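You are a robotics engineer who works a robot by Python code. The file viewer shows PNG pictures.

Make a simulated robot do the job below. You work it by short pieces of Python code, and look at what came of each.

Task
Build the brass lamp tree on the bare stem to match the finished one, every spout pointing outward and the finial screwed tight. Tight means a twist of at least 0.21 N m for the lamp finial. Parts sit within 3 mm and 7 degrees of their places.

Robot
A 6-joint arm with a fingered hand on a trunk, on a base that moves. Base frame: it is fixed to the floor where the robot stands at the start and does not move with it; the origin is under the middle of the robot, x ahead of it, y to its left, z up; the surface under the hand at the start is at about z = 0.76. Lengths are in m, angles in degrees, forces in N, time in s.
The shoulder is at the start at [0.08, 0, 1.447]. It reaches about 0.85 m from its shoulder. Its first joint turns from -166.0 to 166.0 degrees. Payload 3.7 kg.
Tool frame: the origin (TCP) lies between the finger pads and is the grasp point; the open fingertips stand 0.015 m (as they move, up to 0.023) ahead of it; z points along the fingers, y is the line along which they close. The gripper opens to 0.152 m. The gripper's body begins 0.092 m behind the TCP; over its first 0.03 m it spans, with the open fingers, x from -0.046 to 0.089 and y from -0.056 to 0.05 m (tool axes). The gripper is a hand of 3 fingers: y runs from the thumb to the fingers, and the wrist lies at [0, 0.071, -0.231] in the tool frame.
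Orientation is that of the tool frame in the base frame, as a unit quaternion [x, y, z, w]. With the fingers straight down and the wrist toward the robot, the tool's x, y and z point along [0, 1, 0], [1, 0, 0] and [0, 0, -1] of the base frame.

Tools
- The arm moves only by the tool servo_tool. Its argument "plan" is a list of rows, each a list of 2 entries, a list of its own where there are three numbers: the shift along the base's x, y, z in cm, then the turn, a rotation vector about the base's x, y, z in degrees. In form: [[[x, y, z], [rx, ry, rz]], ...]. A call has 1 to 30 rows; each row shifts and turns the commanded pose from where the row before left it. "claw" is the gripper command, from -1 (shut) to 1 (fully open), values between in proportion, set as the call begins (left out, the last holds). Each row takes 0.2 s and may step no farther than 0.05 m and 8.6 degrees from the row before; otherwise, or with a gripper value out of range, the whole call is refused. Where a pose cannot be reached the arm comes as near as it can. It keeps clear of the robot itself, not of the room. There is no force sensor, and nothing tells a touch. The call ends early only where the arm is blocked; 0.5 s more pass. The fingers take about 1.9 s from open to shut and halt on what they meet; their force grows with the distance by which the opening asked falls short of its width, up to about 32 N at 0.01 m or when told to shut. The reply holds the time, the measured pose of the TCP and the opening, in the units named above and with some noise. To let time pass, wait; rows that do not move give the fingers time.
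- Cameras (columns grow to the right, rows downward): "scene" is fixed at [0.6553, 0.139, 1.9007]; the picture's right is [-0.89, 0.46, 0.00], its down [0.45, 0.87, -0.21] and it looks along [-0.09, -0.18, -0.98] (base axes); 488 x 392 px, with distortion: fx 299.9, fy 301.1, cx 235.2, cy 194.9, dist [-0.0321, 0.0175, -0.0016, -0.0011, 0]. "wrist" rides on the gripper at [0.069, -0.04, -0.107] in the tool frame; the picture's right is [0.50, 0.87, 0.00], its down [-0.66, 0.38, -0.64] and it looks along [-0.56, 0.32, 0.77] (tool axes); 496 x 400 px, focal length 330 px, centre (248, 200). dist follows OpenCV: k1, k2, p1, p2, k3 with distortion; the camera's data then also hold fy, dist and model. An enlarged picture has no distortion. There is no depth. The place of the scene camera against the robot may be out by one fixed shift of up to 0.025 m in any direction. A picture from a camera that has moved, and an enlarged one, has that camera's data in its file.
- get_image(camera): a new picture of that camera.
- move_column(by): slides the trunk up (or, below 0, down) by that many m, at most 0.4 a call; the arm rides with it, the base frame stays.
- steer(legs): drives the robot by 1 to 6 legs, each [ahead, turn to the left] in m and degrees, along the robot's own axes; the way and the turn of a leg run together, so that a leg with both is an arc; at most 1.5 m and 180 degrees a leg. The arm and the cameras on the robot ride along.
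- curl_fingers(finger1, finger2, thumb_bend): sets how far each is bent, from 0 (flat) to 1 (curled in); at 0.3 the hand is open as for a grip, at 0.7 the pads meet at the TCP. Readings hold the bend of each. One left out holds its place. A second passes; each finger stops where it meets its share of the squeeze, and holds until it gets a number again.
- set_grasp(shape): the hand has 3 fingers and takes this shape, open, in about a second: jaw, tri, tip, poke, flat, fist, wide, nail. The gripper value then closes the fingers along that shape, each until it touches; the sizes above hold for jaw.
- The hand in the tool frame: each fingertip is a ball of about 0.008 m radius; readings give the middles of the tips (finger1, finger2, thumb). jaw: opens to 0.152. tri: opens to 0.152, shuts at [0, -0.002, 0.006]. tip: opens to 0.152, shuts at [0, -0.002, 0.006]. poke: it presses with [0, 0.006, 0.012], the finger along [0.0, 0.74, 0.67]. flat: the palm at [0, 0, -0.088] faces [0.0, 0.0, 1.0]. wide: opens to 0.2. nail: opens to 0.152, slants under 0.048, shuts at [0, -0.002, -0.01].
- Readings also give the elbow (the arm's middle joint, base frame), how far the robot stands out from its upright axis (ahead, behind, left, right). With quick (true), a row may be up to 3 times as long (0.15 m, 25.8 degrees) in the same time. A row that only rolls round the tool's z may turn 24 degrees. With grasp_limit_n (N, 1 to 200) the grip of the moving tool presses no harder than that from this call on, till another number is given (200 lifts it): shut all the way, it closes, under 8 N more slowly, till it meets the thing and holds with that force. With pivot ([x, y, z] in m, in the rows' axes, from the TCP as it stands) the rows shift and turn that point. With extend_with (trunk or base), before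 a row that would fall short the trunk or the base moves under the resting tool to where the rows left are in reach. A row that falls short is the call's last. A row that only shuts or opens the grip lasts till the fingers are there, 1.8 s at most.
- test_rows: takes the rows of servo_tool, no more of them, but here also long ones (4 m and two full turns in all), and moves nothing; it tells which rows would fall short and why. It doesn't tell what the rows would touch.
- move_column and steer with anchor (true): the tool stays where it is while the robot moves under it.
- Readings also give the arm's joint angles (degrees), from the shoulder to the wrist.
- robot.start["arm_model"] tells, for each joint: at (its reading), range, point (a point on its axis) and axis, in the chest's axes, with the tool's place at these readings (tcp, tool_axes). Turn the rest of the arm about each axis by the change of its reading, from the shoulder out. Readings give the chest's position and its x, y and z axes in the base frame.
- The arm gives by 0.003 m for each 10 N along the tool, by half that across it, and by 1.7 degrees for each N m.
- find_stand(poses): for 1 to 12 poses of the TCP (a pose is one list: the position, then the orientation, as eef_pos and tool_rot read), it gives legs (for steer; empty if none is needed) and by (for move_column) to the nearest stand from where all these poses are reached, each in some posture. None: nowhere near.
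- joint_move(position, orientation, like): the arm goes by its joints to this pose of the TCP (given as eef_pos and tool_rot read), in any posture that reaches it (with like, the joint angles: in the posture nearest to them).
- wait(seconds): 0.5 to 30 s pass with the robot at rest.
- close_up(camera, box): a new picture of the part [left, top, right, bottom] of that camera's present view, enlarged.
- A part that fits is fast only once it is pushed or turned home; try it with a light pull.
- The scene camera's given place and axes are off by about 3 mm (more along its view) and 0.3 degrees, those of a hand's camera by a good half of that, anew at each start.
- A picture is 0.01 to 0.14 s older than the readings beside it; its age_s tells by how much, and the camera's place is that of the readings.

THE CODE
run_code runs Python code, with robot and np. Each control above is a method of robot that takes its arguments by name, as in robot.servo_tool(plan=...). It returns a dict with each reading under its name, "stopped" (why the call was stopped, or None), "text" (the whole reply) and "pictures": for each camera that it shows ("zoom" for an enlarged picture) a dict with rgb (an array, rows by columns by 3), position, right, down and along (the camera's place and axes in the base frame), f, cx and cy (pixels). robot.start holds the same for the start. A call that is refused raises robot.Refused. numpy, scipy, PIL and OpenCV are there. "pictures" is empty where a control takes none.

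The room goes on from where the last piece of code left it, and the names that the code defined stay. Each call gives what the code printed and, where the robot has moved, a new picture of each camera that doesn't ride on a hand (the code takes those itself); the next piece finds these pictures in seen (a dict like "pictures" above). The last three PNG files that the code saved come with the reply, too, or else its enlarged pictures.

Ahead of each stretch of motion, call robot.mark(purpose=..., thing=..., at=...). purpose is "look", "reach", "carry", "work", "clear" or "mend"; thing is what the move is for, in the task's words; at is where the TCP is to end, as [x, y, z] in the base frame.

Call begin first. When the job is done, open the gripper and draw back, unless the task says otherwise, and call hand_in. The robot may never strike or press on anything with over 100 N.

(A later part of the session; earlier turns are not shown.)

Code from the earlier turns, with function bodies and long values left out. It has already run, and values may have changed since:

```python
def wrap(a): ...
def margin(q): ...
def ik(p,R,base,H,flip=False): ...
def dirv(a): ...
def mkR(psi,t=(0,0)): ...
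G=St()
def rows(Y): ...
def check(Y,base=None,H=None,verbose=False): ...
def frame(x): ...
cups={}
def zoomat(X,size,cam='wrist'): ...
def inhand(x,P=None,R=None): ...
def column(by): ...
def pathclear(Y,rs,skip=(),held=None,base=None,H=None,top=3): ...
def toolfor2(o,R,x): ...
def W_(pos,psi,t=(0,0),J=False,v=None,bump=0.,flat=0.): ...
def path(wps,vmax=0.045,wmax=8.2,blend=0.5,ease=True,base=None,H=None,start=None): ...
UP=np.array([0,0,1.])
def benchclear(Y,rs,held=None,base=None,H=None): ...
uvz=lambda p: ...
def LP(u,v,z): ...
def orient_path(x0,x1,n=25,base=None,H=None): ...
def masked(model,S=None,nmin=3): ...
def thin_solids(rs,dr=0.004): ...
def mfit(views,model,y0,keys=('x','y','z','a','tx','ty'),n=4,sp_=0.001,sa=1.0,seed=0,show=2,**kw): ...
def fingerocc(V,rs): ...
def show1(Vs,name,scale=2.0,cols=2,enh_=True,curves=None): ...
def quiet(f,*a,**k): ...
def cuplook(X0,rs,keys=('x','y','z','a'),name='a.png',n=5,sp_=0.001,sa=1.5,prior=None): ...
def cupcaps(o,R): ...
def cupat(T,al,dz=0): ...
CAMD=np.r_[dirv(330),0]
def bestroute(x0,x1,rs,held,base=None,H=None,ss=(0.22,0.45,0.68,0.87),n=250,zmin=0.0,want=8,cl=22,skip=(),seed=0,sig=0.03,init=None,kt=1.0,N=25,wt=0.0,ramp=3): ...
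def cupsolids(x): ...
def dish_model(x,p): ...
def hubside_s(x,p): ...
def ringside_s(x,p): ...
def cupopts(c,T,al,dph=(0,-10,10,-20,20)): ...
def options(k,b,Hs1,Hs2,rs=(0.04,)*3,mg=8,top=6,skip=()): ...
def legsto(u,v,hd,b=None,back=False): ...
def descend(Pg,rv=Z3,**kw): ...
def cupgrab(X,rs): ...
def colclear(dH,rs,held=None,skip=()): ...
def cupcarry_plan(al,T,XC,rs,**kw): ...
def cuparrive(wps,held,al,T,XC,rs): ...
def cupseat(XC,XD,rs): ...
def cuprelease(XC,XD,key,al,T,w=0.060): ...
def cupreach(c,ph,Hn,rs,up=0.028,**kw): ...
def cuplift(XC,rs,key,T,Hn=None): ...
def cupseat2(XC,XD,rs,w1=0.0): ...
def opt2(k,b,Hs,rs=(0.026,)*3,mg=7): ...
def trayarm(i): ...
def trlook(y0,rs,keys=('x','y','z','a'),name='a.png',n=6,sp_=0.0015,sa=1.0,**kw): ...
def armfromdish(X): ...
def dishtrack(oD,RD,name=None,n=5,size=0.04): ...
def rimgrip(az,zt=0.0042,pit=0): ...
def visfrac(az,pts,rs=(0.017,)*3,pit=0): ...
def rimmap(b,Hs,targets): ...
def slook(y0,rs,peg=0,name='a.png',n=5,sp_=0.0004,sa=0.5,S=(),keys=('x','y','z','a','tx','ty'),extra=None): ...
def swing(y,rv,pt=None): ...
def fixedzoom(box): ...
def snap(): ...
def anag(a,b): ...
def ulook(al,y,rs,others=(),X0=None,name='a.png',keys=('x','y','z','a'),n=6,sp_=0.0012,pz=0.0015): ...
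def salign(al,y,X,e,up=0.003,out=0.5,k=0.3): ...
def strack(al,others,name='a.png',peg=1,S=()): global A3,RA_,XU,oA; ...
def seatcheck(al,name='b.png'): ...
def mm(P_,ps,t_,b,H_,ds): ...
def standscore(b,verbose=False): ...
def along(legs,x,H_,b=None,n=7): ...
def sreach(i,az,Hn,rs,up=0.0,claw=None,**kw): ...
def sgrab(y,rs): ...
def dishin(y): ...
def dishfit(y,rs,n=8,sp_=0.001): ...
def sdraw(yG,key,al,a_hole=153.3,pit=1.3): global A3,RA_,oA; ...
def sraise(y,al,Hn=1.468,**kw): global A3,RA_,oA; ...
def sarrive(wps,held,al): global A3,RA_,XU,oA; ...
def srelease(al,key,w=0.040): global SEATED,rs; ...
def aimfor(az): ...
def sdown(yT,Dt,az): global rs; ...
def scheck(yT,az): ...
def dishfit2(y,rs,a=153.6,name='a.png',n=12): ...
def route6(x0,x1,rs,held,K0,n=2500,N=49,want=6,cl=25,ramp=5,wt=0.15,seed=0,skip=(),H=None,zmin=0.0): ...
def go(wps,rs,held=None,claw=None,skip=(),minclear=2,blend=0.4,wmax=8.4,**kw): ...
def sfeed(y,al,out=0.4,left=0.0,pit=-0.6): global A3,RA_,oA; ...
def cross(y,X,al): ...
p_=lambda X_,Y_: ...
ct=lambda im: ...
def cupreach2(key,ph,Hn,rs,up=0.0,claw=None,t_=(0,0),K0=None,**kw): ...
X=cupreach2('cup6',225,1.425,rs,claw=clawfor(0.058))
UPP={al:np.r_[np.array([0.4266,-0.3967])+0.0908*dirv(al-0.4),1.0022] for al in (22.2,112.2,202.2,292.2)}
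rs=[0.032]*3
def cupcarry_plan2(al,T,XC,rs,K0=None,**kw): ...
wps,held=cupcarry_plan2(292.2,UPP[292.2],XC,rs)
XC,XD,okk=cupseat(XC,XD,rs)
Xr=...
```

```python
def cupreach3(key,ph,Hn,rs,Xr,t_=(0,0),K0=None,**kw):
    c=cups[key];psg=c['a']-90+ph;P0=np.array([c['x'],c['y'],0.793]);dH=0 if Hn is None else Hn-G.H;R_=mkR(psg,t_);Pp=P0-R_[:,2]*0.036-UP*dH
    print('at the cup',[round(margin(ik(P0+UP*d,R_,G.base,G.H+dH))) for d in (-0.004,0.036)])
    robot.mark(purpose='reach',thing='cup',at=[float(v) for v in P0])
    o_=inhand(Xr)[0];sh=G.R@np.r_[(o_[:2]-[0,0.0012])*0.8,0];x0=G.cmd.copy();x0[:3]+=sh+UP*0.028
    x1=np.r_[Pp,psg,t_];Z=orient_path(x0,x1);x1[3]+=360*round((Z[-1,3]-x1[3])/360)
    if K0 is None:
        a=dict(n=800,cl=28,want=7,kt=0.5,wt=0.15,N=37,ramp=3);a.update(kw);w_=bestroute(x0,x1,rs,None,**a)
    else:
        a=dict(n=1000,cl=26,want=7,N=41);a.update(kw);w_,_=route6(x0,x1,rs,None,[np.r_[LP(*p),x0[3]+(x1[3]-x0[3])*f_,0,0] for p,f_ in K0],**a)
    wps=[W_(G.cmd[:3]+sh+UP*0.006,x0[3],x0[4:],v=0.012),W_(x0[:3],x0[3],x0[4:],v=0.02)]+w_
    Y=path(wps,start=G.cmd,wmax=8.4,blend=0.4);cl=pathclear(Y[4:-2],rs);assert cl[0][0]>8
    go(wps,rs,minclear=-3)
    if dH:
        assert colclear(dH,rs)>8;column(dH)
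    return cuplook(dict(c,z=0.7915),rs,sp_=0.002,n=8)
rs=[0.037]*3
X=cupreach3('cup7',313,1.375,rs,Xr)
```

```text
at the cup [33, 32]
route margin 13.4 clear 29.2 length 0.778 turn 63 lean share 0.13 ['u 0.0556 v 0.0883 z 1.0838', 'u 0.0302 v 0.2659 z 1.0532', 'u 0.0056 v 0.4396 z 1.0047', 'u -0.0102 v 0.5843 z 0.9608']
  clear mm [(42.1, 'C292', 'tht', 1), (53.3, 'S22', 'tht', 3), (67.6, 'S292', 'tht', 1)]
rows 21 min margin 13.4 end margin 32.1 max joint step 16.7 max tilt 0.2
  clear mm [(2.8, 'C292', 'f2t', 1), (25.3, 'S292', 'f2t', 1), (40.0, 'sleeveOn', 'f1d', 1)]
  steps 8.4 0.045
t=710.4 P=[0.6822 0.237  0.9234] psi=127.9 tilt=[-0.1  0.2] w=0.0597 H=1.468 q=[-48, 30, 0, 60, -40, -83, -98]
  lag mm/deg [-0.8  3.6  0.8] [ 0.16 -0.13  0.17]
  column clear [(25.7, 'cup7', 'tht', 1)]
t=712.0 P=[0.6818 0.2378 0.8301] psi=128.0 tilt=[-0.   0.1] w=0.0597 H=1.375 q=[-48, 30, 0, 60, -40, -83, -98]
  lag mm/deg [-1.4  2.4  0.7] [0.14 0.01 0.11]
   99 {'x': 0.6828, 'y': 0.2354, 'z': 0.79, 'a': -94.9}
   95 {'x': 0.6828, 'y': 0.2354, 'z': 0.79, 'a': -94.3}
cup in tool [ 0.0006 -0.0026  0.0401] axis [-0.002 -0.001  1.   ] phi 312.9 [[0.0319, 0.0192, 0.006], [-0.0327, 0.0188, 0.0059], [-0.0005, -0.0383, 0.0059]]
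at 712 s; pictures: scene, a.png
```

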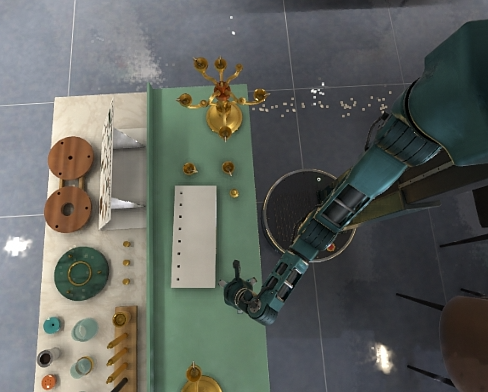

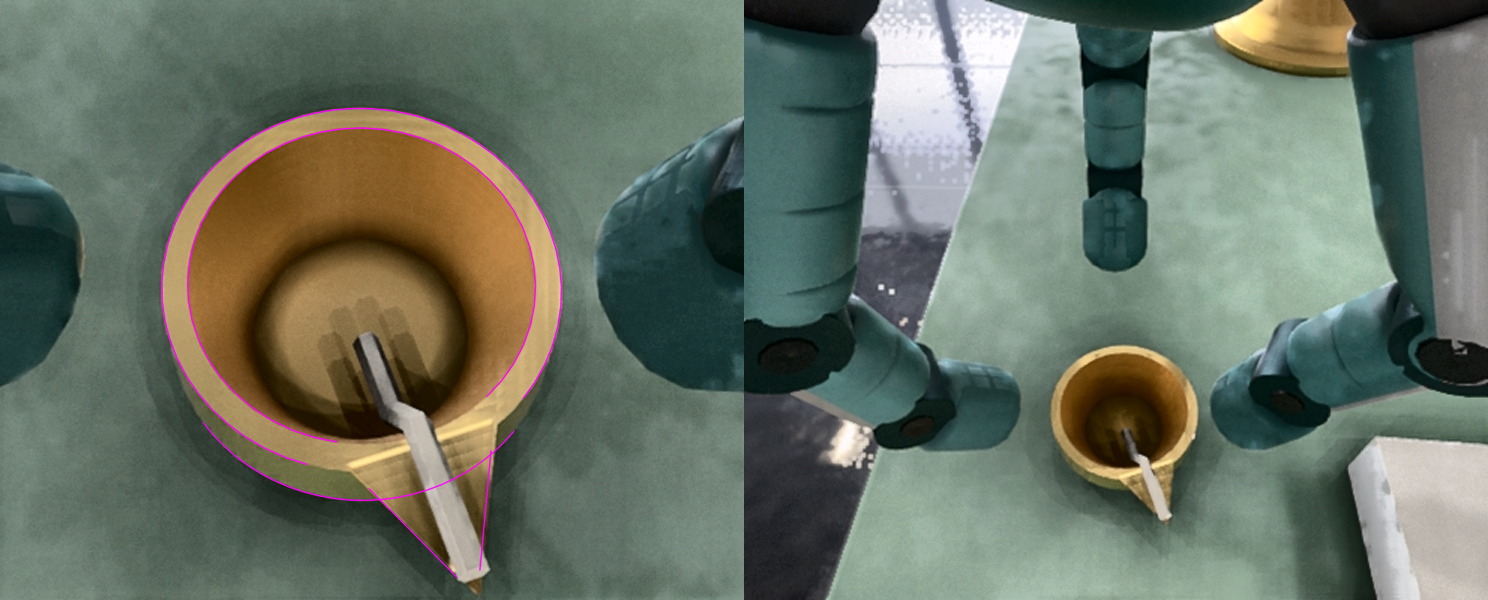

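```python
XC=cupgrab(X,rs); rs=[0.032]*3
XC=cuplift(XC,rs,'cup7',UPP[202.2],1.468)
wps,held=cupcarry_plan2(202.2,UPP[202.2],XC,rs)
```

```text
t=713.3 P=[0.6837 0.2354 0.7917] psi=127.9 tilt=[-0.   0.2] w=0.0597 H=1.375 q=[-48, 32, 0, 47, -41, -75, -91]
  cmd [  0.683    0.2343   0.7918 127.8727  -0.0415   0.1156] lag mm [ 0.1  0.9 -0.6]
   95 {'x': 0.6839, 'y': 0.2346, 'z': 0.7901, 'a': -94.8}
   94 {'x': 0.6839, 'y': 0.2346, 'z': 0.7901, 'a': -94.2}
cup in tool [ 0.0004 -0.0008  0.0016] axis [-0.003 -0.002  1.   ] phi 312.7 [[0.0319, 0.0192, 0.006], [-0.0327, 0.0188, 0.0059], [-0.0005, -0.0383, 0.0059]]
t=714.6 P=[0.6836 0.2357 0.7919] psi=127.9 tilt=[-0.   0.2] w=0.0459 H=1.375 q=[-48, 32, 0, 47, -41, -75, -91]
tips [[0.0251, 0.0154, 0.0059], [-0.0239, 0.0136, 0.006], [0.0003, -0.0312, 0.0048]] bend [0.59, 0.6, 0.57]
   82 {'x': 0.6828, 'y': 0.2354, 'z': 0.79, 'a': -94.3, 'tx': 0.0, 'ty': 0.1}
   77 {'x': 0.6828, 'y': 0.2354, 'z': 0.79, 'a': -94.4, 'tx': 0.0, 'ty': 0.1}
cup in tool [0.0008 0.0002 0.0019] axis [-0.002 -0.001  1.   ] phi 312.2 [[0.0251, 0.0154, 0.0059], [-0.0239, 0.0136, 0.006], [0.0003, -0.0312, 0.0048]]
  column clear [(247.9, 'wall', 'thp', 1)]
t=716.4 P=[0.6832 0.2354 0.8851] psi=127.9 tilt=[-0.   0.2] w=0.0451 H=1.469 q=[-48, 32, 0, 47, -41, -75, -91]
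  lag mm/deg [ 0.7  0.5 -0.2] [0.03 0.   0.07]
   69 {'x': 0.6826, 'y': 0.2354, 'z': 0.8837, 'a': -94.7, 'tx': 0.9, 'ty': -0.2}
   64 {'x': 0.6826, 'y': 0.2354, 'z': 0.8836, 'a': -94.7, 'tx': 1.0, 'ty': -0.2}
cup in tool [0.0005 0.0004 0.0015] axis [-0.015  0.009  1.   ] phi 312.5 [[0.0244, 0.0137, 0.0052], [-0.0227, 0.0127, 0.0052], [0.0006, -0.0299, 0.0051]]
from [  0.683   0.235   0.885 127.889  -0.04    0.151] to [ 0.358 -0.43   1.059 64.747 -0.091  0.983] u -0.0500 v -0.0566 z 1.0587 29
route margin 14.7 clear 19.8 length 0.773 turn -63 lean share 0.98 ['u -0.0009 v 0.5198 z 0.9570', 'u 0.0027 v 0.3451 z 1.0085', 'u 0.0002 v 0.1807 z 1.0435', 'u -0.0228 v 0.0434 z 1.0567']
rows 19 min margin 14.7 end margin 29.3 max joint step 13.3 max tilt 1.7
  clear mm [(22.1, 'S112', 'held', 16), (26.7, 'stem', 'held', 16), (26.8, 'sleeveOn', 'held', 16)]
  bench (0.086, 'held', 0)
every row is in reach
at 716 s; pictures: scene, a.png
```

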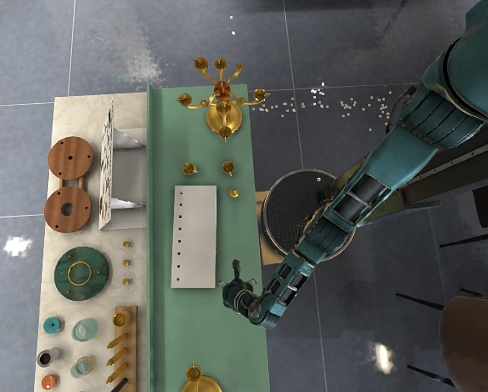

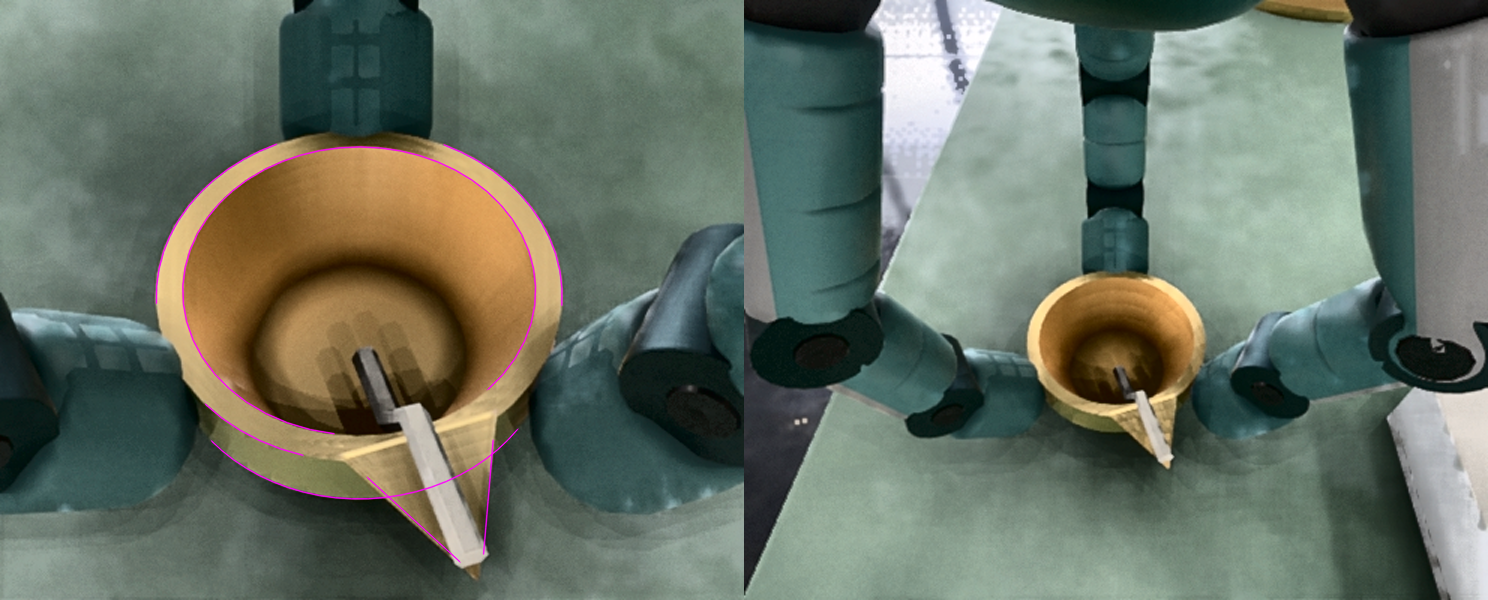

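```python
XC,XD=cuparrive(wps,held,202.2,UPP[202.2],XC,rs)
```

```text
rows 19 min margin 14.7 end margin 29.3 max joint step 13.3 max tilt 1.7
  clear mm [(8.4, 'S202', 'held', 19), (18.3, 'stem', 'held', 17), (20.0, 'sleeveOn', 'held', 17)]
  steps 8.4 0.045
t=720.6 P=[ 0.3599 -0.4309  1.0604] psi=64.7 tilt=[0.1 0.6] w=0.045 H=1.468 q=[50, 35, 0, 81, -28, -86, -140]
  lag mm/deg [ 2.2 -0.7  1.2] [-0.06  0.2  -0.32]
   64 {'x': 0.3603, 'y': -0.4309, 'z': 1.059, 'a': -157.2, 'tx': 0.3, 'ty': 0.2}
   63 {'x': 0.3603, 'y': -0.4309, 'z': 1.0589, 'a': -157.2, 'tx': 0.3, 'ty': 0.2}
cup in tool [-0.0004  0.0002  0.0015] axis [-0.004  0.007  1.   ] phi 311.9 [[0.0244, 0.0137, 0.0052], [-0.0231, 0.0145, 0.0049], [0.0006, -0.0299, 0.0051]]
   44 {'x': 0.3428, 'y': -0.4324, 'a': 201.5}
   41 {'x': 0.3425, 'y': -0.4326, 'a': 201.5}
foot minus dish: out -16.7 left 5.0 up 25.3  yaw 1.3 tilt [0.3 0.2]
   49 {'x': 0.3419, 'y': -0.4325, 'z': 1.0037, 'a': 202.1}
   47 {'x': 0.3419, 'y': -0.4325, 'z': 1.0039, 'a': 202.1}
foot minus dish: out -17.7 left 5.0 up 23.2  yaw 0.7 tilt [0.3 0.2]
at 721 s; pictures: scene, a.png
```

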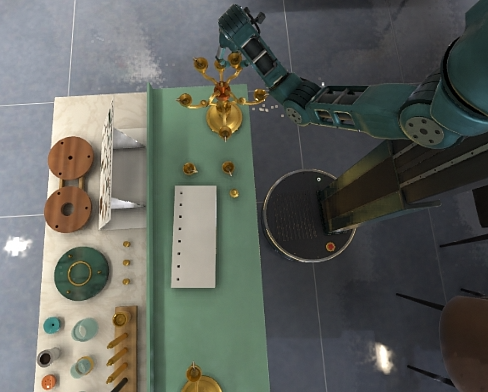

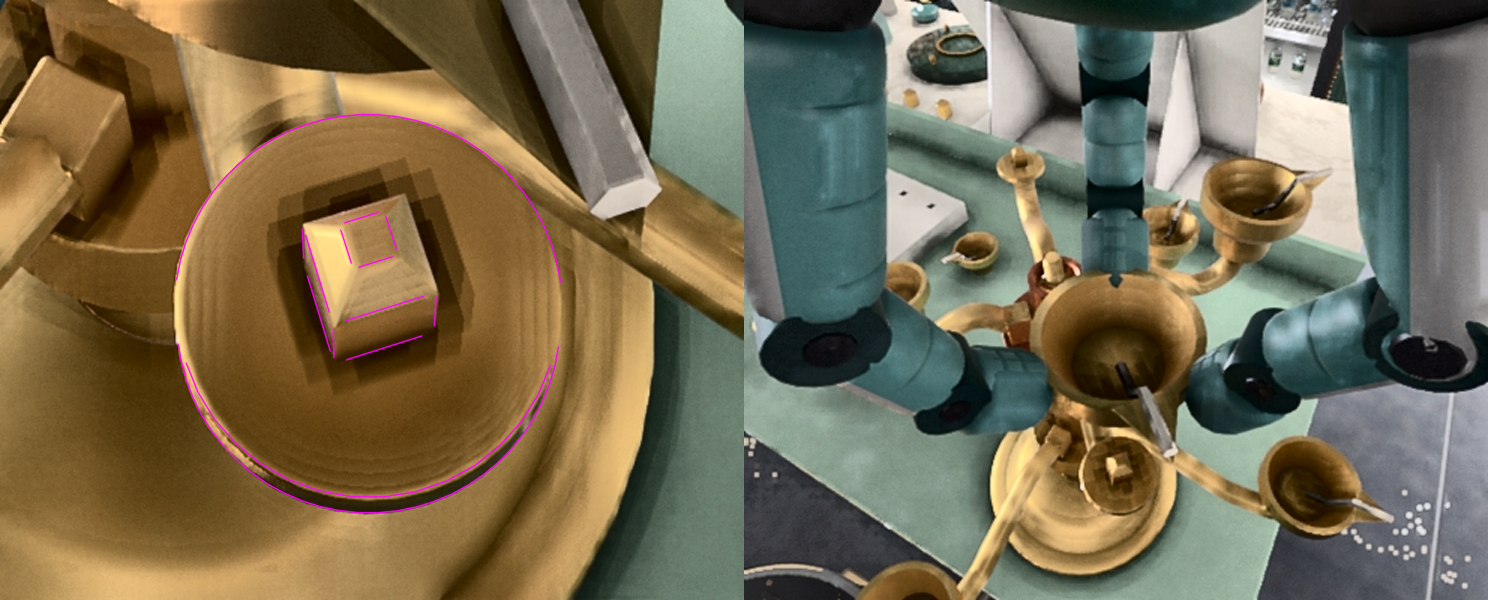

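```python
import inspect
XC,XD,okk=cupseat(XC,XD,rs);print(okk)
if okk: Xr=cuprelease(XC,XD,'C202',202.2,UPP[202.2],0.058)
```

```text
t=721.9 P=[ 0.3402 -0.4322  1.0492] psi=64.2 tilt=[-0.4  0.9] w=0.045 H=1.468 q=[52, 33, 0, 82, -28, -84, -141]
  cmd [ 0.3404 -0.4319  1.0498 64.0563 -0.2059  0.7227] lag mm [-0.3  0.1 -0.6]
   61 {'x': 0.3406, 'y': -0.4322, 'z': 1.0478, 'a': -157.7, 'tx': 0.2, 'ty': 0.8}
   60 {'x': 0.3406, 'y': -0.4322, 'z': 1.0478, 'a': -157.7, 'tx': 0.2, 'ty': 0.8}
cup in tool [-0.0004  0.0002  0.0014] axis [0.002 0.01  1.   ] phi 311.9 [[0.0244, 0.0137, 0.0052], [-0.0239, 0.0137, 0.0052], [0.0006, -0.0299, 0.0051]]
   8 {'x': 0.3425, 'y': -0.4315}
   5 {'x': 0.3416, 'y': -0.4327}
foot minus dish: out 2.4 left -0.3 up 12.0  yaw 0.2 tilt [0.2 0.8]
CHECK
False
at 722 s; pictures: scene, a.png
```

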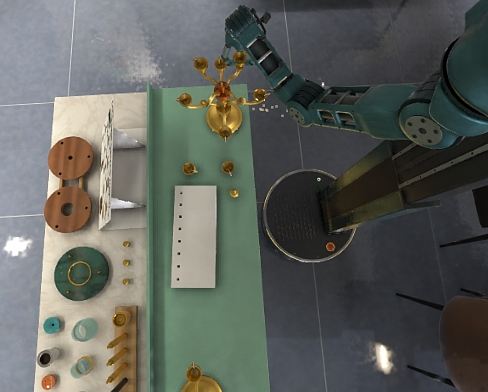

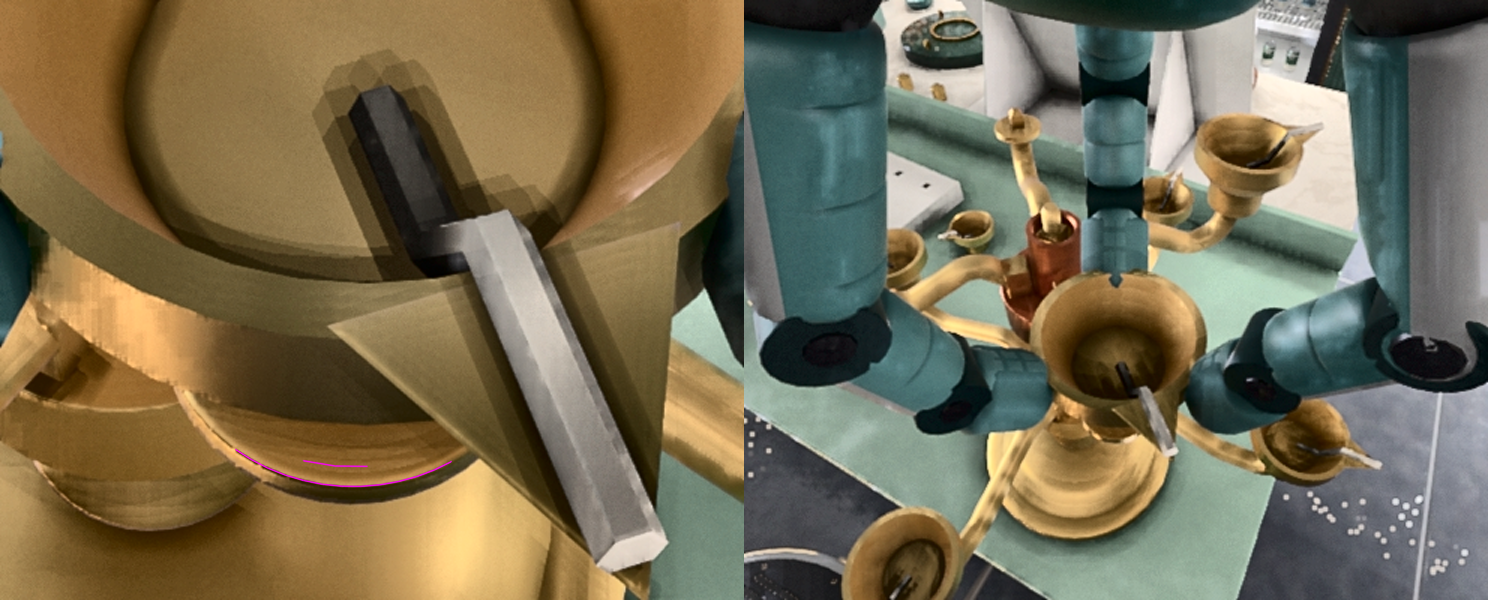

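```python
Zd=zoomat(np.array([XD['x'],XD['y'],XD['z']])+0.012*np.r_[dirv(202)[:2],0],0.035)
c=Zd['position']-np.array([XD['x'],XD['y'],XD['z']]);print(c,np.degrees(np.arctan2(np.hypot(*c[:2]),c[2])))
XA=dict(XD,pin=0);XB=dict(XD,pin=0,x=0.3404,y=-0.4322)
show1([Zd,Zd],'a.png',curves=[[],dish_model(XA,Zd)],scale=1.5)
Ze=zoomat(UPP[22.2],0.05)
show1([Ze,zoomat(UPP[292.2] if 292.2 in UPP else list(UPP.values())[0],0.07)],'b.png',curves=[[],[]],scale=1.5);print(UPP)
```

```text
[-0.0798 -0.0053  0.1535] 27.499834242846546
{22.2: array([ 0.5109, -0.363 ,  1.0022]), 112.2: array([ 0.3929, -0.3124,  1.0022]), 202.2: array([ 0.3423, -0.4304,  1.0022]), 292.2: array([ 0.4603, -0.481 ,  1.0022])}
at 722 s; pictures: a.png, b.png
```

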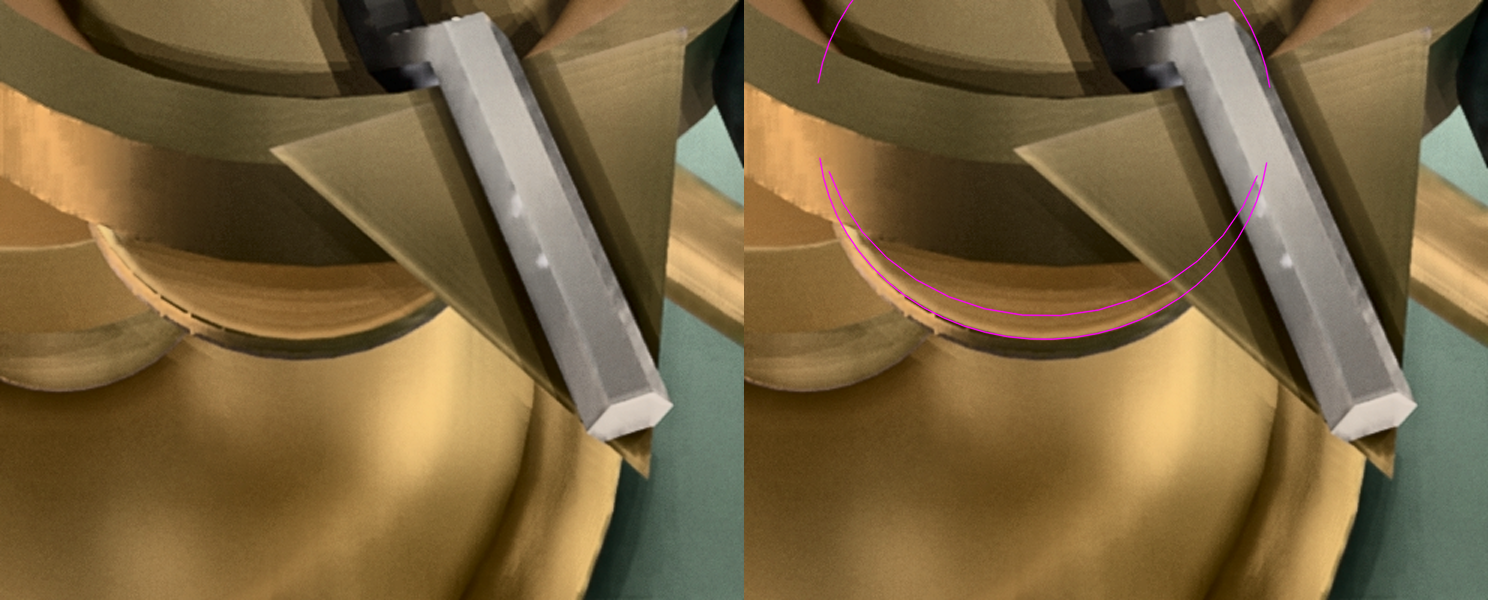

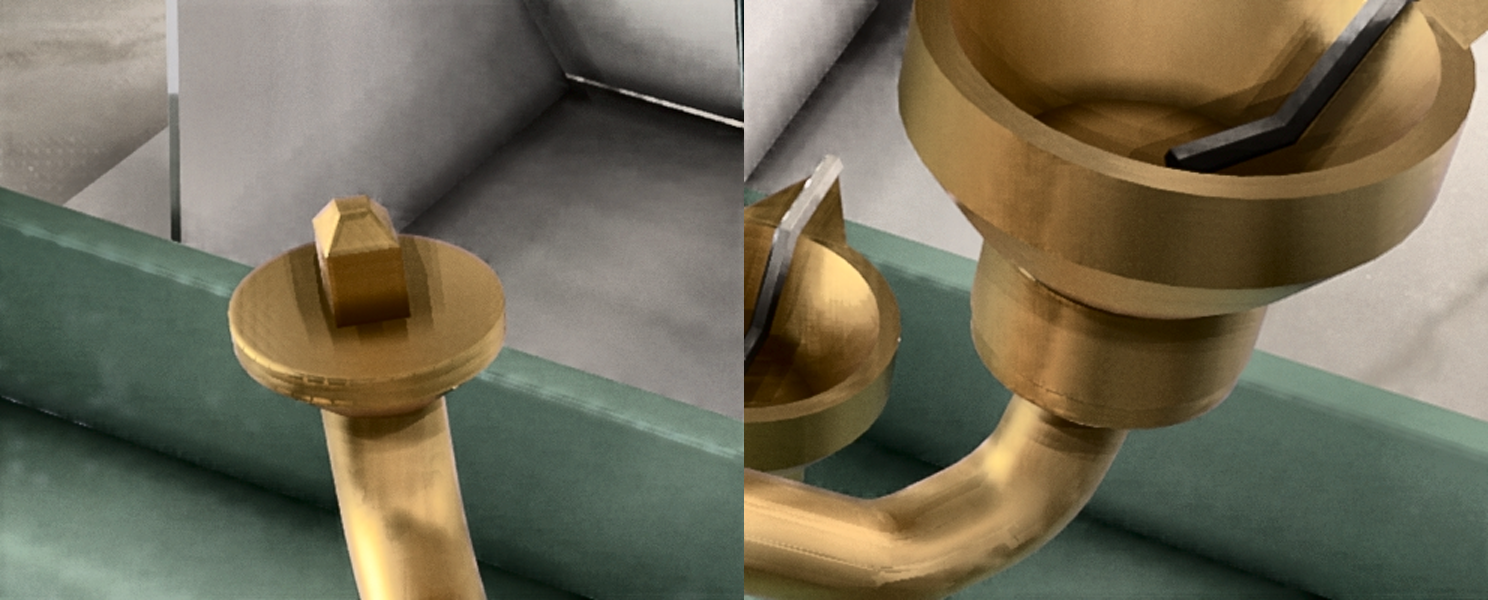

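```python
Zd=fingerocc(zoomat(np.array([XD['x'],XD['y'],XD['z']]),0.05),rs);m=masked(dish_model,thin_solids(rs,0.004)+cupsolids(XC))
X=mfit([Zd],m,dict(XD,pin=0,x=XD['x']-0.0015,y=XD['y']-0.0002),keys=('x','y'),n=1,sp_=0.0,sa=0,ks=(5,4,3,2),show=1)
o,R=frame(XC);f=o+R@[0,0,-0.032];print(X,(f-[X['x'],X['y'],X['z']])*1e3)
show1([Zd],'a.png',curves=[dish_model(X,Zd)],scale=2)
```

```text
13 {'x': 0.3413, 'y': -0.4315}
{'x': np.float64(0.3412913685708033), 'y': np.float64(-0.4314716600796782), 'z': np.float64(1.00374244422947), 'a': np.float64(202.11957381082038), 'tx': 0, 'ty': 0, 'sc': 12.857438789764323, 'pin': 0} [-1.157  -0.6724 12.0285]
at 722 s; pictures: a.png
```

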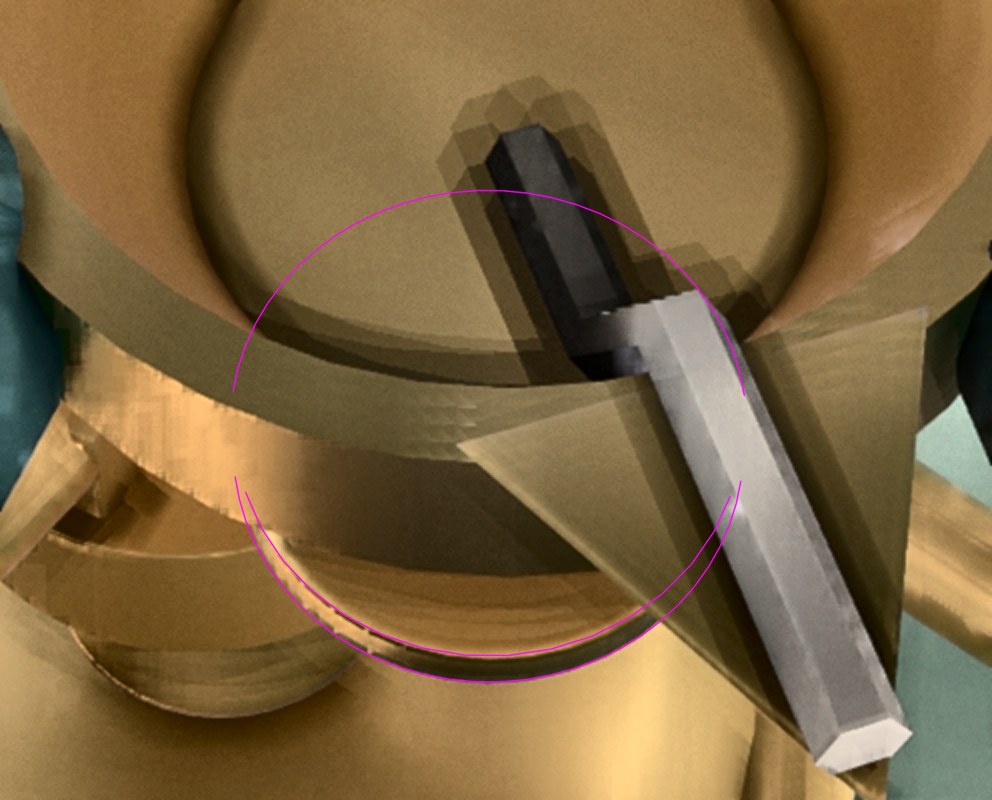

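```python
XD=dict(XD,x=X['x'],y=X['y'])
XC,XD,okk=cupseat2(XC,XD,rs);print(okk)
if okk: Xr=cuprelease(XC,XD,'C202',202.2,UPP[202.2],0.058)
```

```text
t=723.4 P=[ 0.3406 -0.4304  1.0424] psi=63.7 tilt=[-0.2  0.3] w=0.045 H=1.468 q=[52, 33, 0, 81, -27, -83, -140]
  cmd [ 0.3413 -0.4312  1.0427 63.8478 -0.3092  0.2485] lag mm [-0.6  0.4 -0.5]
   64 {'x': 0.3411, 'y': -0.4305, 'z': 1.0411, 'a': -158.1, 'tx': 0.4, 'ty': 0.4}
   63 {'x': 0.3411, 'y': -0.4305, 'z': 1.0411, 'a': -158.1, 'tx': 0.4, 'ty': 0.4}
cup in tool [-0.0004  0.0001  0.0013] axis [0.006 0.008 1.   ] phi 311.9 [[0.0244, 0.0137, 0.0052], [-0.0239, 0.0137, 0.0052], [0.0006, -0.0299, 0.0051]]
foot above dish 5.4 moved in hand [-0.  -0.  -0.1]
t=724.7 P=[ 0.341  -0.4317  1.0371] psi=63.8 tilt=[-0.2  0.3] w=0.0445 H=1.468 q=[52, 32, 0, 80, -27, -82, -140]
  cmd [ 0.3413 -0.4312  1.0366 63.8478 -0.3092  0.2485] lag mm [-0.8  0.1  0.1]
   65 {'x': 0.3415, 'y': -0.4318, 'z': 1.0356, 'a': -158.0, 'tx': 0.6, 'ty': -0.2}
   64 {'x': 0.3415, 'y': -0.4318, 'z': 1.0357, 'a': -158.0, 'tx': 0.5, 'ty': -0.1}
cup in tool [-0.0005  0.0001  0.0015] axis [-0.001  0.017  1.   ] phi 311.8 [[0.0244, 0.0137, 0.0052], [-0.0239, 0.0137, 0.0052], [0.0006, -0.0299, 0.0051]]
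foot above dish -0.2
True
t=726.0 P=[ 0.3407 -0.4321  1.0371] psi=63.8 tilt=[-0.2  0.4] w=0.0591 H=1.468 q=[52, 33, 0, 80, -27, -82, -140]
tips [[0.0314, 0.018, 0.0062], [-0.0323, 0.019, 0.0058], [0.0001, -0.0372, 0.0059]] bend [0.55, 0.55, 0.54]
   74 {'x': 0.3416, 'y': -0.4325, 'z': 1.0309, 'a': -156.3, 'tx': 1.4, 'ty': -1.3}
   42 {'x': 0.3401, 'y': -0.4323, 'z': 1.0346, 'a': -155.3, 'tx': 6.6, 'ty': -3.6}
cup in tool [-0.001   0.0001  0.0062] axis [-0.014  0.04   0.999] phi 310.1 [[0.0314, 0.018, 0.0062], [-0.0323, 0.019, 0.0058], [0.0001, -0.0372, 0.0059]]
rim above dish 27.2 tilt [ 1.4 -1.3] yaw 1.5
at 726 s; pictures: scene, a.png, b.png
```

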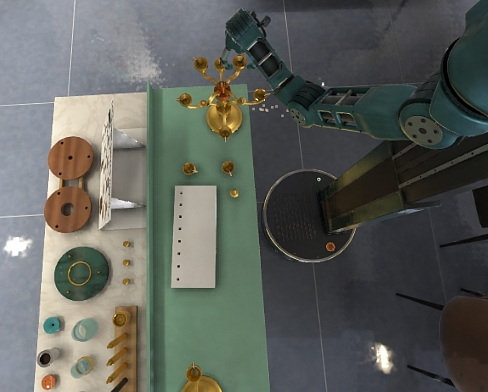

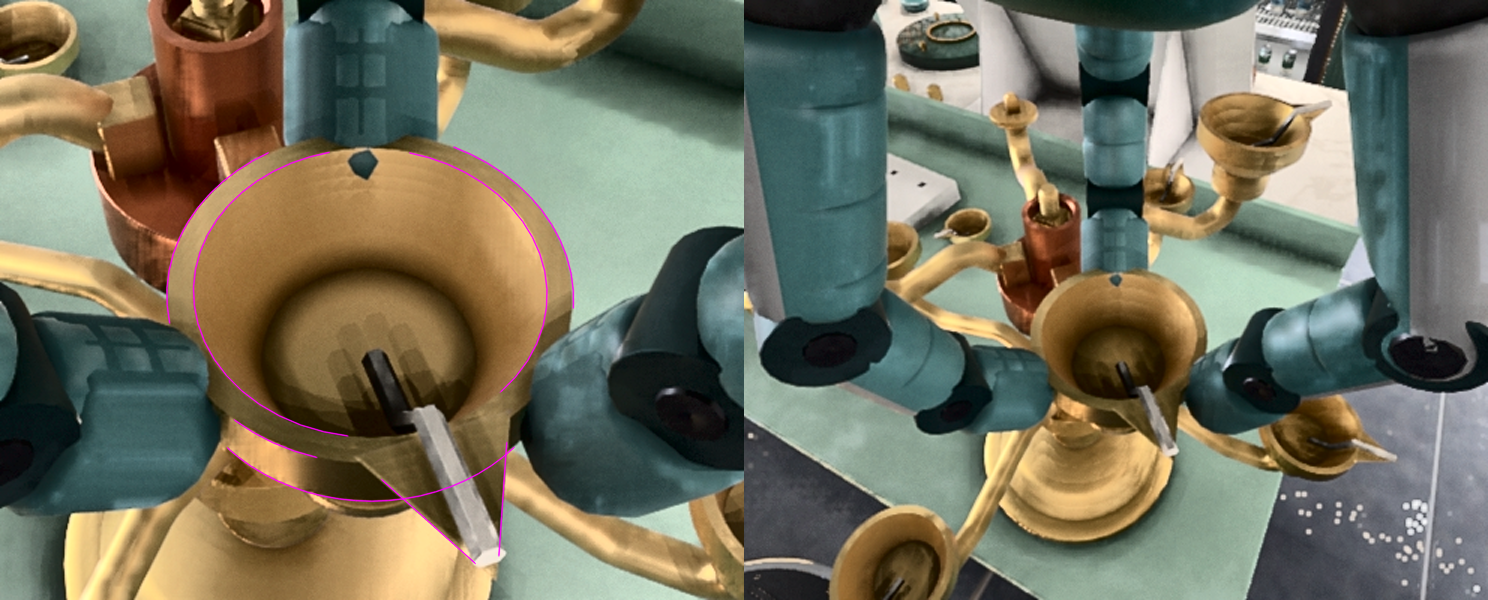

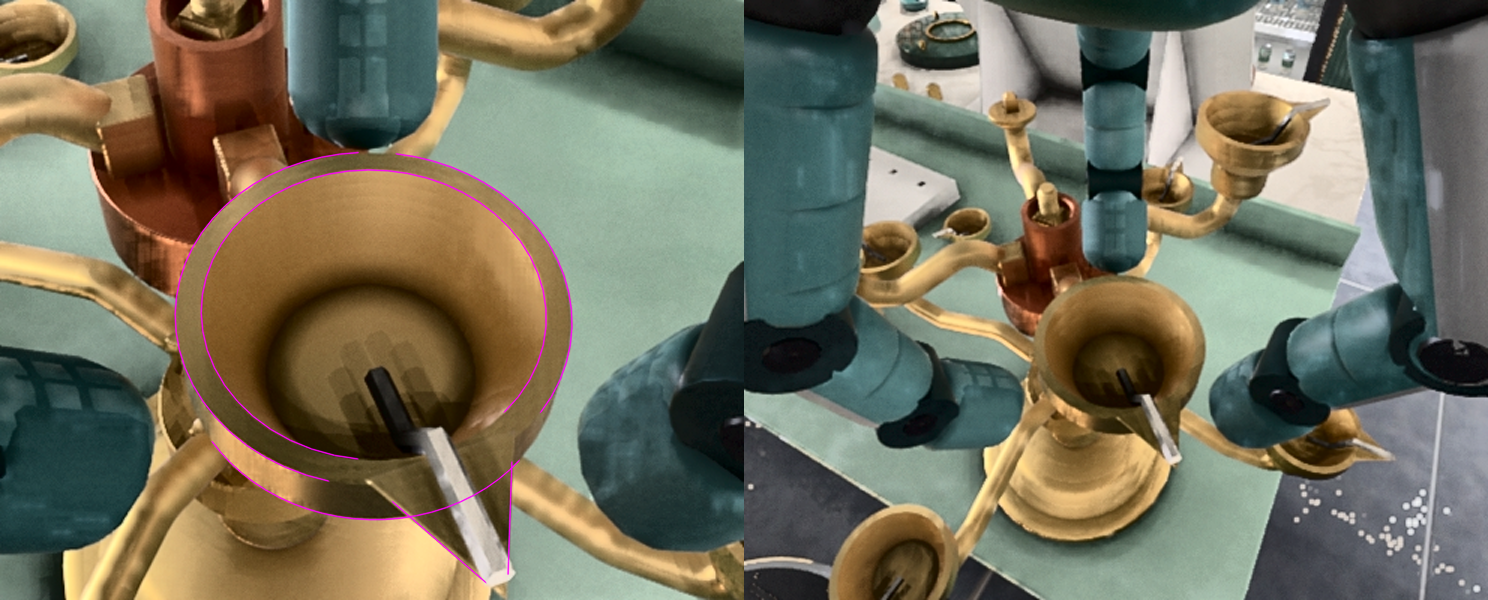

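```python
def qc(P,ps,t,rs,skip=(),held=None,H=None):
    y=np.r_[P,ps,t];c=quiet(pathclear,np.array([y,y]),rs,skip,held,G.base,H or G.H);return c[0][:3] if c else (99,)
c=cups['cup4'];al=112.2
for ph in (45,55,62,67,72,80,100,115,130,200,215,230,245,290,305,320):
    psg=c['a']-90+ph;psf=al-90+ph;P0=np.array([c['x'],c['y'],0.793]);Pf=UPP[al]+UP*0.034
    o=[]
    for H in (1.30,1.37,1.468):
        q=ik(P0,mkR(psg),G.base,H);o.append((round(margin(q)),None if q is None else round(q[6])))
    q=ik(Pf,mkR(psf),G.base,1.468);q2=ik(Pf+UP*0.025,mkR(psf),G.base,1.468)
    print(ph,round(wrap(psg)),o,qc(P0,psg,(0,0),[0.042]*3,('cup4',),None,1.37),'|',round(wrap(psf)),round(margin(q)),round(margin(q2)),None if q is None else round(q[6]),qc(Pf,psf,(0,0),[0.037]*3,('S112',)))
```

```text
45 86 [(39, -113), (-99, None), (-99, None)] (50.3, 'C67', 'cam') | 67 20 15 -137 (48.9, 'C202', 'thm')
55 96 [(44, -123), (18, -109), (-99, None)] (60.8, 'C67', 'cam') | 77 23 19 -146 (48.8, 'sleeveOn', 'thd')
62 103 [(41, -131), (23, -119), (-99, None)] (82.7, 'L65', 'cam') | 84 20 18 -152 (45.7, 'sleeveOn', 'thd')
67 108 [(35, -137), (26, -126), (-99, None)] (89.4, 'L65', 'cam') | 89 15 13 -157 (43.7, 'sleeveOn', 'thd')
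72 113 [(29, -143), (28, -133), (-99, None)] (91.9, 'wall', 'thp') | 94 10 9 -162 (42.1, 'sleeveOn', 'thd')
80 121 [(19, -153), (27, -145), (-99, None)] (86.5, 'wall', 'thp') | 102 2 2 -170 (40.3, 'sleeveOn', 'thd')
100 141 [(-7, -179), (-7, -179), (-99, None)] (77.6, 'wall', 'thp') | 122 1 1 171 (40.7, 'sleeveOn', 'thd')
115 156 [(11, 161), (16, 156), (-99, None)] (75.4, 'wall', 'thp') | 137 16 14 156 (45.2, 'sleeveOn', 'thd')
130 171 [(30, 142), (28, 132), (-99, None)] (68.6, 'S22', 'wrist') | 152 22 18 143 (53.8, 'stem', 'thd')
200 -119 [(-99, None), (-99, None), (-99, None)] (45.8, 'S22', 'wrist') | -138 -11 -15 86 (40.3, 'sleeveOn', 'f1d')
215 -104 [(-99, None), (-99, None), (-99, None)] (59.3, 'S22', 'wrist') | -123 -18 -22 72 (40.0, 'sleeveOn', 'f1d')
230 -89 [(-99, None), (-99, None), (-99, None)] (75.7, 'wall', 'f1p') | -108 -25 -28 56 (43.3, 'sleeveOn', 'f1d')
245 -74 [(-99, None), (-99, None), (-99, None)] (76.2, 'wall', 'f1p') | -93 -30 -34 38 (49.9, 'sleeveOn', 'f1d')
290 -29 [(-99, None), (-99, None), (-99, None)] (100.8, 'wall', 'f1p') | -48 -31 -35 -29 (49.1, 'C202', 'f2m')
305 -14 [(-99, None), (-99, None), (-99, None)] (97.4, 'wall', 'f2p') | -33 -27 -31 -49 (44.5, 'sleeveOn', 'f2d')
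320 1 [(-99, None), (-99, None), (-99, None)] (86.5, 'wall', 'f2p') | -18 -21 -25 -66 (40.3, 'sleeveOn', 'f2d')
at 726 s; pictures: none, as the robot has not moved
```

```python
rs=[0.037]*3;X=cupreach3('cup4',70,1.37,rs,Xr)
```

```text
at the cup [26, 36]
route margin 24.2 clear 27.6 length 0.415 turn 47 lean share 0.43 ['u -0.0074 v -0.0052 z 1.0858', 'u 0.0457 v 0.0559 z 1.0703', 'u 0.0865 v 0.1202 z 1.0366', 'u 0.1227 v 0.1816 z 0.9753']
  clear mm [(29.7, 'S22', 'tht', 4), (50.2, 'C292', 'tht', 2), (55.3, 'C202', 'tht', 1)]
rows 13 min margin 24.5 end margin 35.7 max joint step 7.8 max tilt 0.6
  clear mm [(3.8, 'C202', 'f2t', 1), (28.2, 'S202', 'f2t', 1), (29.7, 'S22', 'tht', 8)]
  steps 8.4 0.045
t=729.2 P=[ 0.6483 -0.249   0.9261] psi=111.0 tilt=[ 0.1 -0.2] w=0.0598 H=1.468 q=[13, 32, 0, 56, -26, -57, -136]
  lag mm/deg [-2.5  3.4 -1.1] [-0.15  0.12 -0.17]
  column clear [(24.9, 'cup4', 'tht', 1)]
t=730.9 P=[ 0.6476 -0.2497  0.8281] psi=111.0 tilt=[ 0.1 -0.3] w=0.0598 H=1.369 q=[14, 32, 0, 56, -26, -57, -136]
  lag mm/deg [-2.3  1.5 -0.9] [-0.11  0.04 -0.13]
   95 {'x': 0.6496, 'y': -0.2515, 'z': 0.7899, 'a': 131.6}
   90 {'x': 0.6496, 'y': -0.2515, 'z': 0.7899, 'a': 131.6}
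cup in tool [-0.001  -0.0024  0.0382] axis [ 0.005 -0.001  1.   ] phi 69.4 [[0.0318, 0.0198, 0.0064], [-0.0323, 0.019, 0.0058], [0.0001, -0.0372, 0.0059]]
at 731 s; pictures: scene, a.png
```

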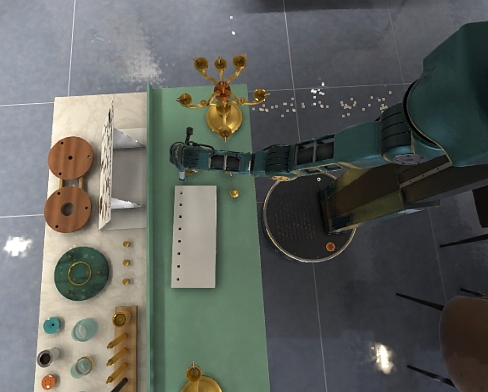

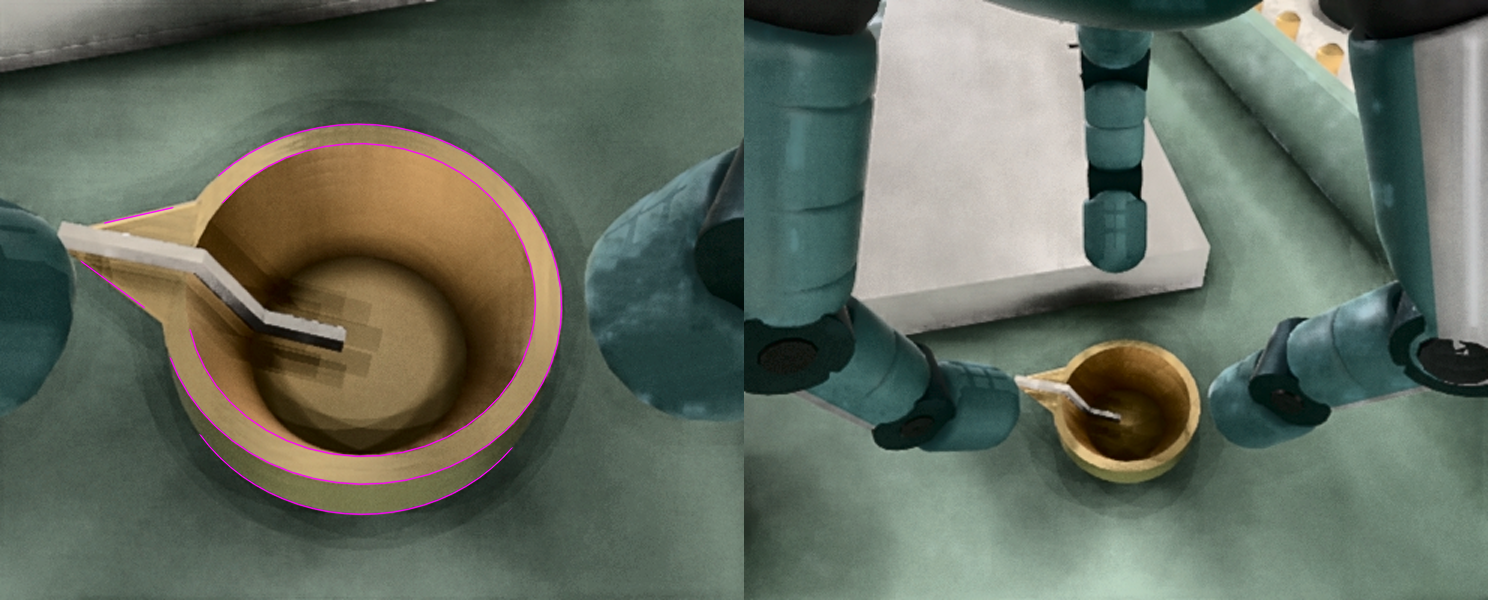

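```python
XC=cupgrab(X,rs);rs=[0.032]*3;XC=cuplift(XC,rs,'cup4',UPP[112.2],1.468)
wps,held=cupcarry_plan2(112.2,UPP[112.2],XC,rs)
```

```text
t=732.3 P=[ 0.6502 -0.2498  0.7912] psi=111.0 tilt=[ 0.1 -0.2] w=0.0598 H=1.369 q=[14, 35, 0, 42, -30, -47, -130]
  cmd [  0.65    -0.2518   0.792  111.0233   0.0608  -0.1261] lag mm [-0.7  1.2 -0.7]
   98 {'x': 0.6512, 'y': -0.2506, 'z': 0.7905, 'a': 131.8}
   98 {'x': 0.6512, 'y': -0.2506, 'z': 0.7905, 'a': 131.8}
cup in tool [-0.0007 -0.0011  0.0007] axis [ 0.004 -0.     1.   ] phi 69.2 [[0.0318, 0.0198, 0.0064], [-0.0323, 0.019, 0.0058], [0.0001, -0.0372, 0.0059]]
t=733.6 P=[ 0.6501 -0.2498  0.7908] psi=111.0 tilt=[ 0.1 -0.2] w=0.0444 H=1.369 q=[14, 35, 0, 42, -30, -47, -130]
tips [[0.0229, 0.0131, 0.0051], [-0.0224, 0.0142, 0.0051], [-0.0004, -0.031, 0.0058]] bend [0.61, 0.6, 0.58]
   81 {'x': 0.6512, 'y': -0.2512, 'z': 0.7907, 'a': 132.0, 'tx': 1.0, 'ty': 0.0}
   81 {'x': 0.6512, 'y': -0.2512, 'z': 0.7907, 'a': 132.2, 'tx': 1.2, 'ty': 0.2}
cup in tool [-0.0005 -0.0017  0.0001] axis [-0.001  0.016  1.   ] phi 69.1 [[0.0229, 0.0131, 0.0051], [-0.0224, 0.0142, 0.0051], [-0.0004, -0.031, 0.0058]]
  column clear [(60.7, 'S22', 'cam', 1)]
t=735.4 P=[ 0.6501 -0.2524  0.8904] psi=111.0 tilt=[ 0.1 -0.3] w=0.0438 H=1.469 q=[14, 35, 0, 42, -30, -47, -130]
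  lag mm/deg [-0.4 -0.4 -0.6] [-0.04  0.01 -0.06]
   70 {'x': 0.6516, 'y': -0.2537, 'z': 0.8899, 'a': 132.2, 'tx': 1.2, 'ty': 0.3}
   68 {'x': 0.6516, 'y': -0.2537, 'z': 0.8899, 'a': 132.2, 'tx': 1.2, 'ty': 0.3}
cup in tool [-0.0009 -0.0018  0.0005] axis [0.003 0.021 1.   ] phi 68.8 [[0.0229, 0.0131, 0.0051], [-0.0232, 0.0136, 0.0054], [0.0001, -0.0294, 0.0062]]
from [  0.65   -0.252   0.891 111.003   0.068  -0.154] to [ 0.405 -0.303  1.058 90.981 -1.208 -0.202] u -0.0568 v 0.0786 z 1.0576 14
route margin 14.9 clear 17.1 length 0.308 turn -20 lean share 1.04 ['u 0.0997 v 0.2018 z 0.9347', 'u 0.0577 v 0.1762 z 0.9851', 'u 0.0099 v 0.1411 z 1.0225', 'u -0.0316 v 0.1072 z 1.0442']
rows 9 min margin 13.9 end margin 13.9 max joint step 15.8 max tilt 1.7
  clear mm [(34.7, 'S22', 'thm', 6), (42.2, 'C67', 'held', 5), (59.8, 'S112', 'f1d', 6)]
  bench (0.093, 'held', 0)
every row is in reach
at 735 s; pictures: scene, a.png
```

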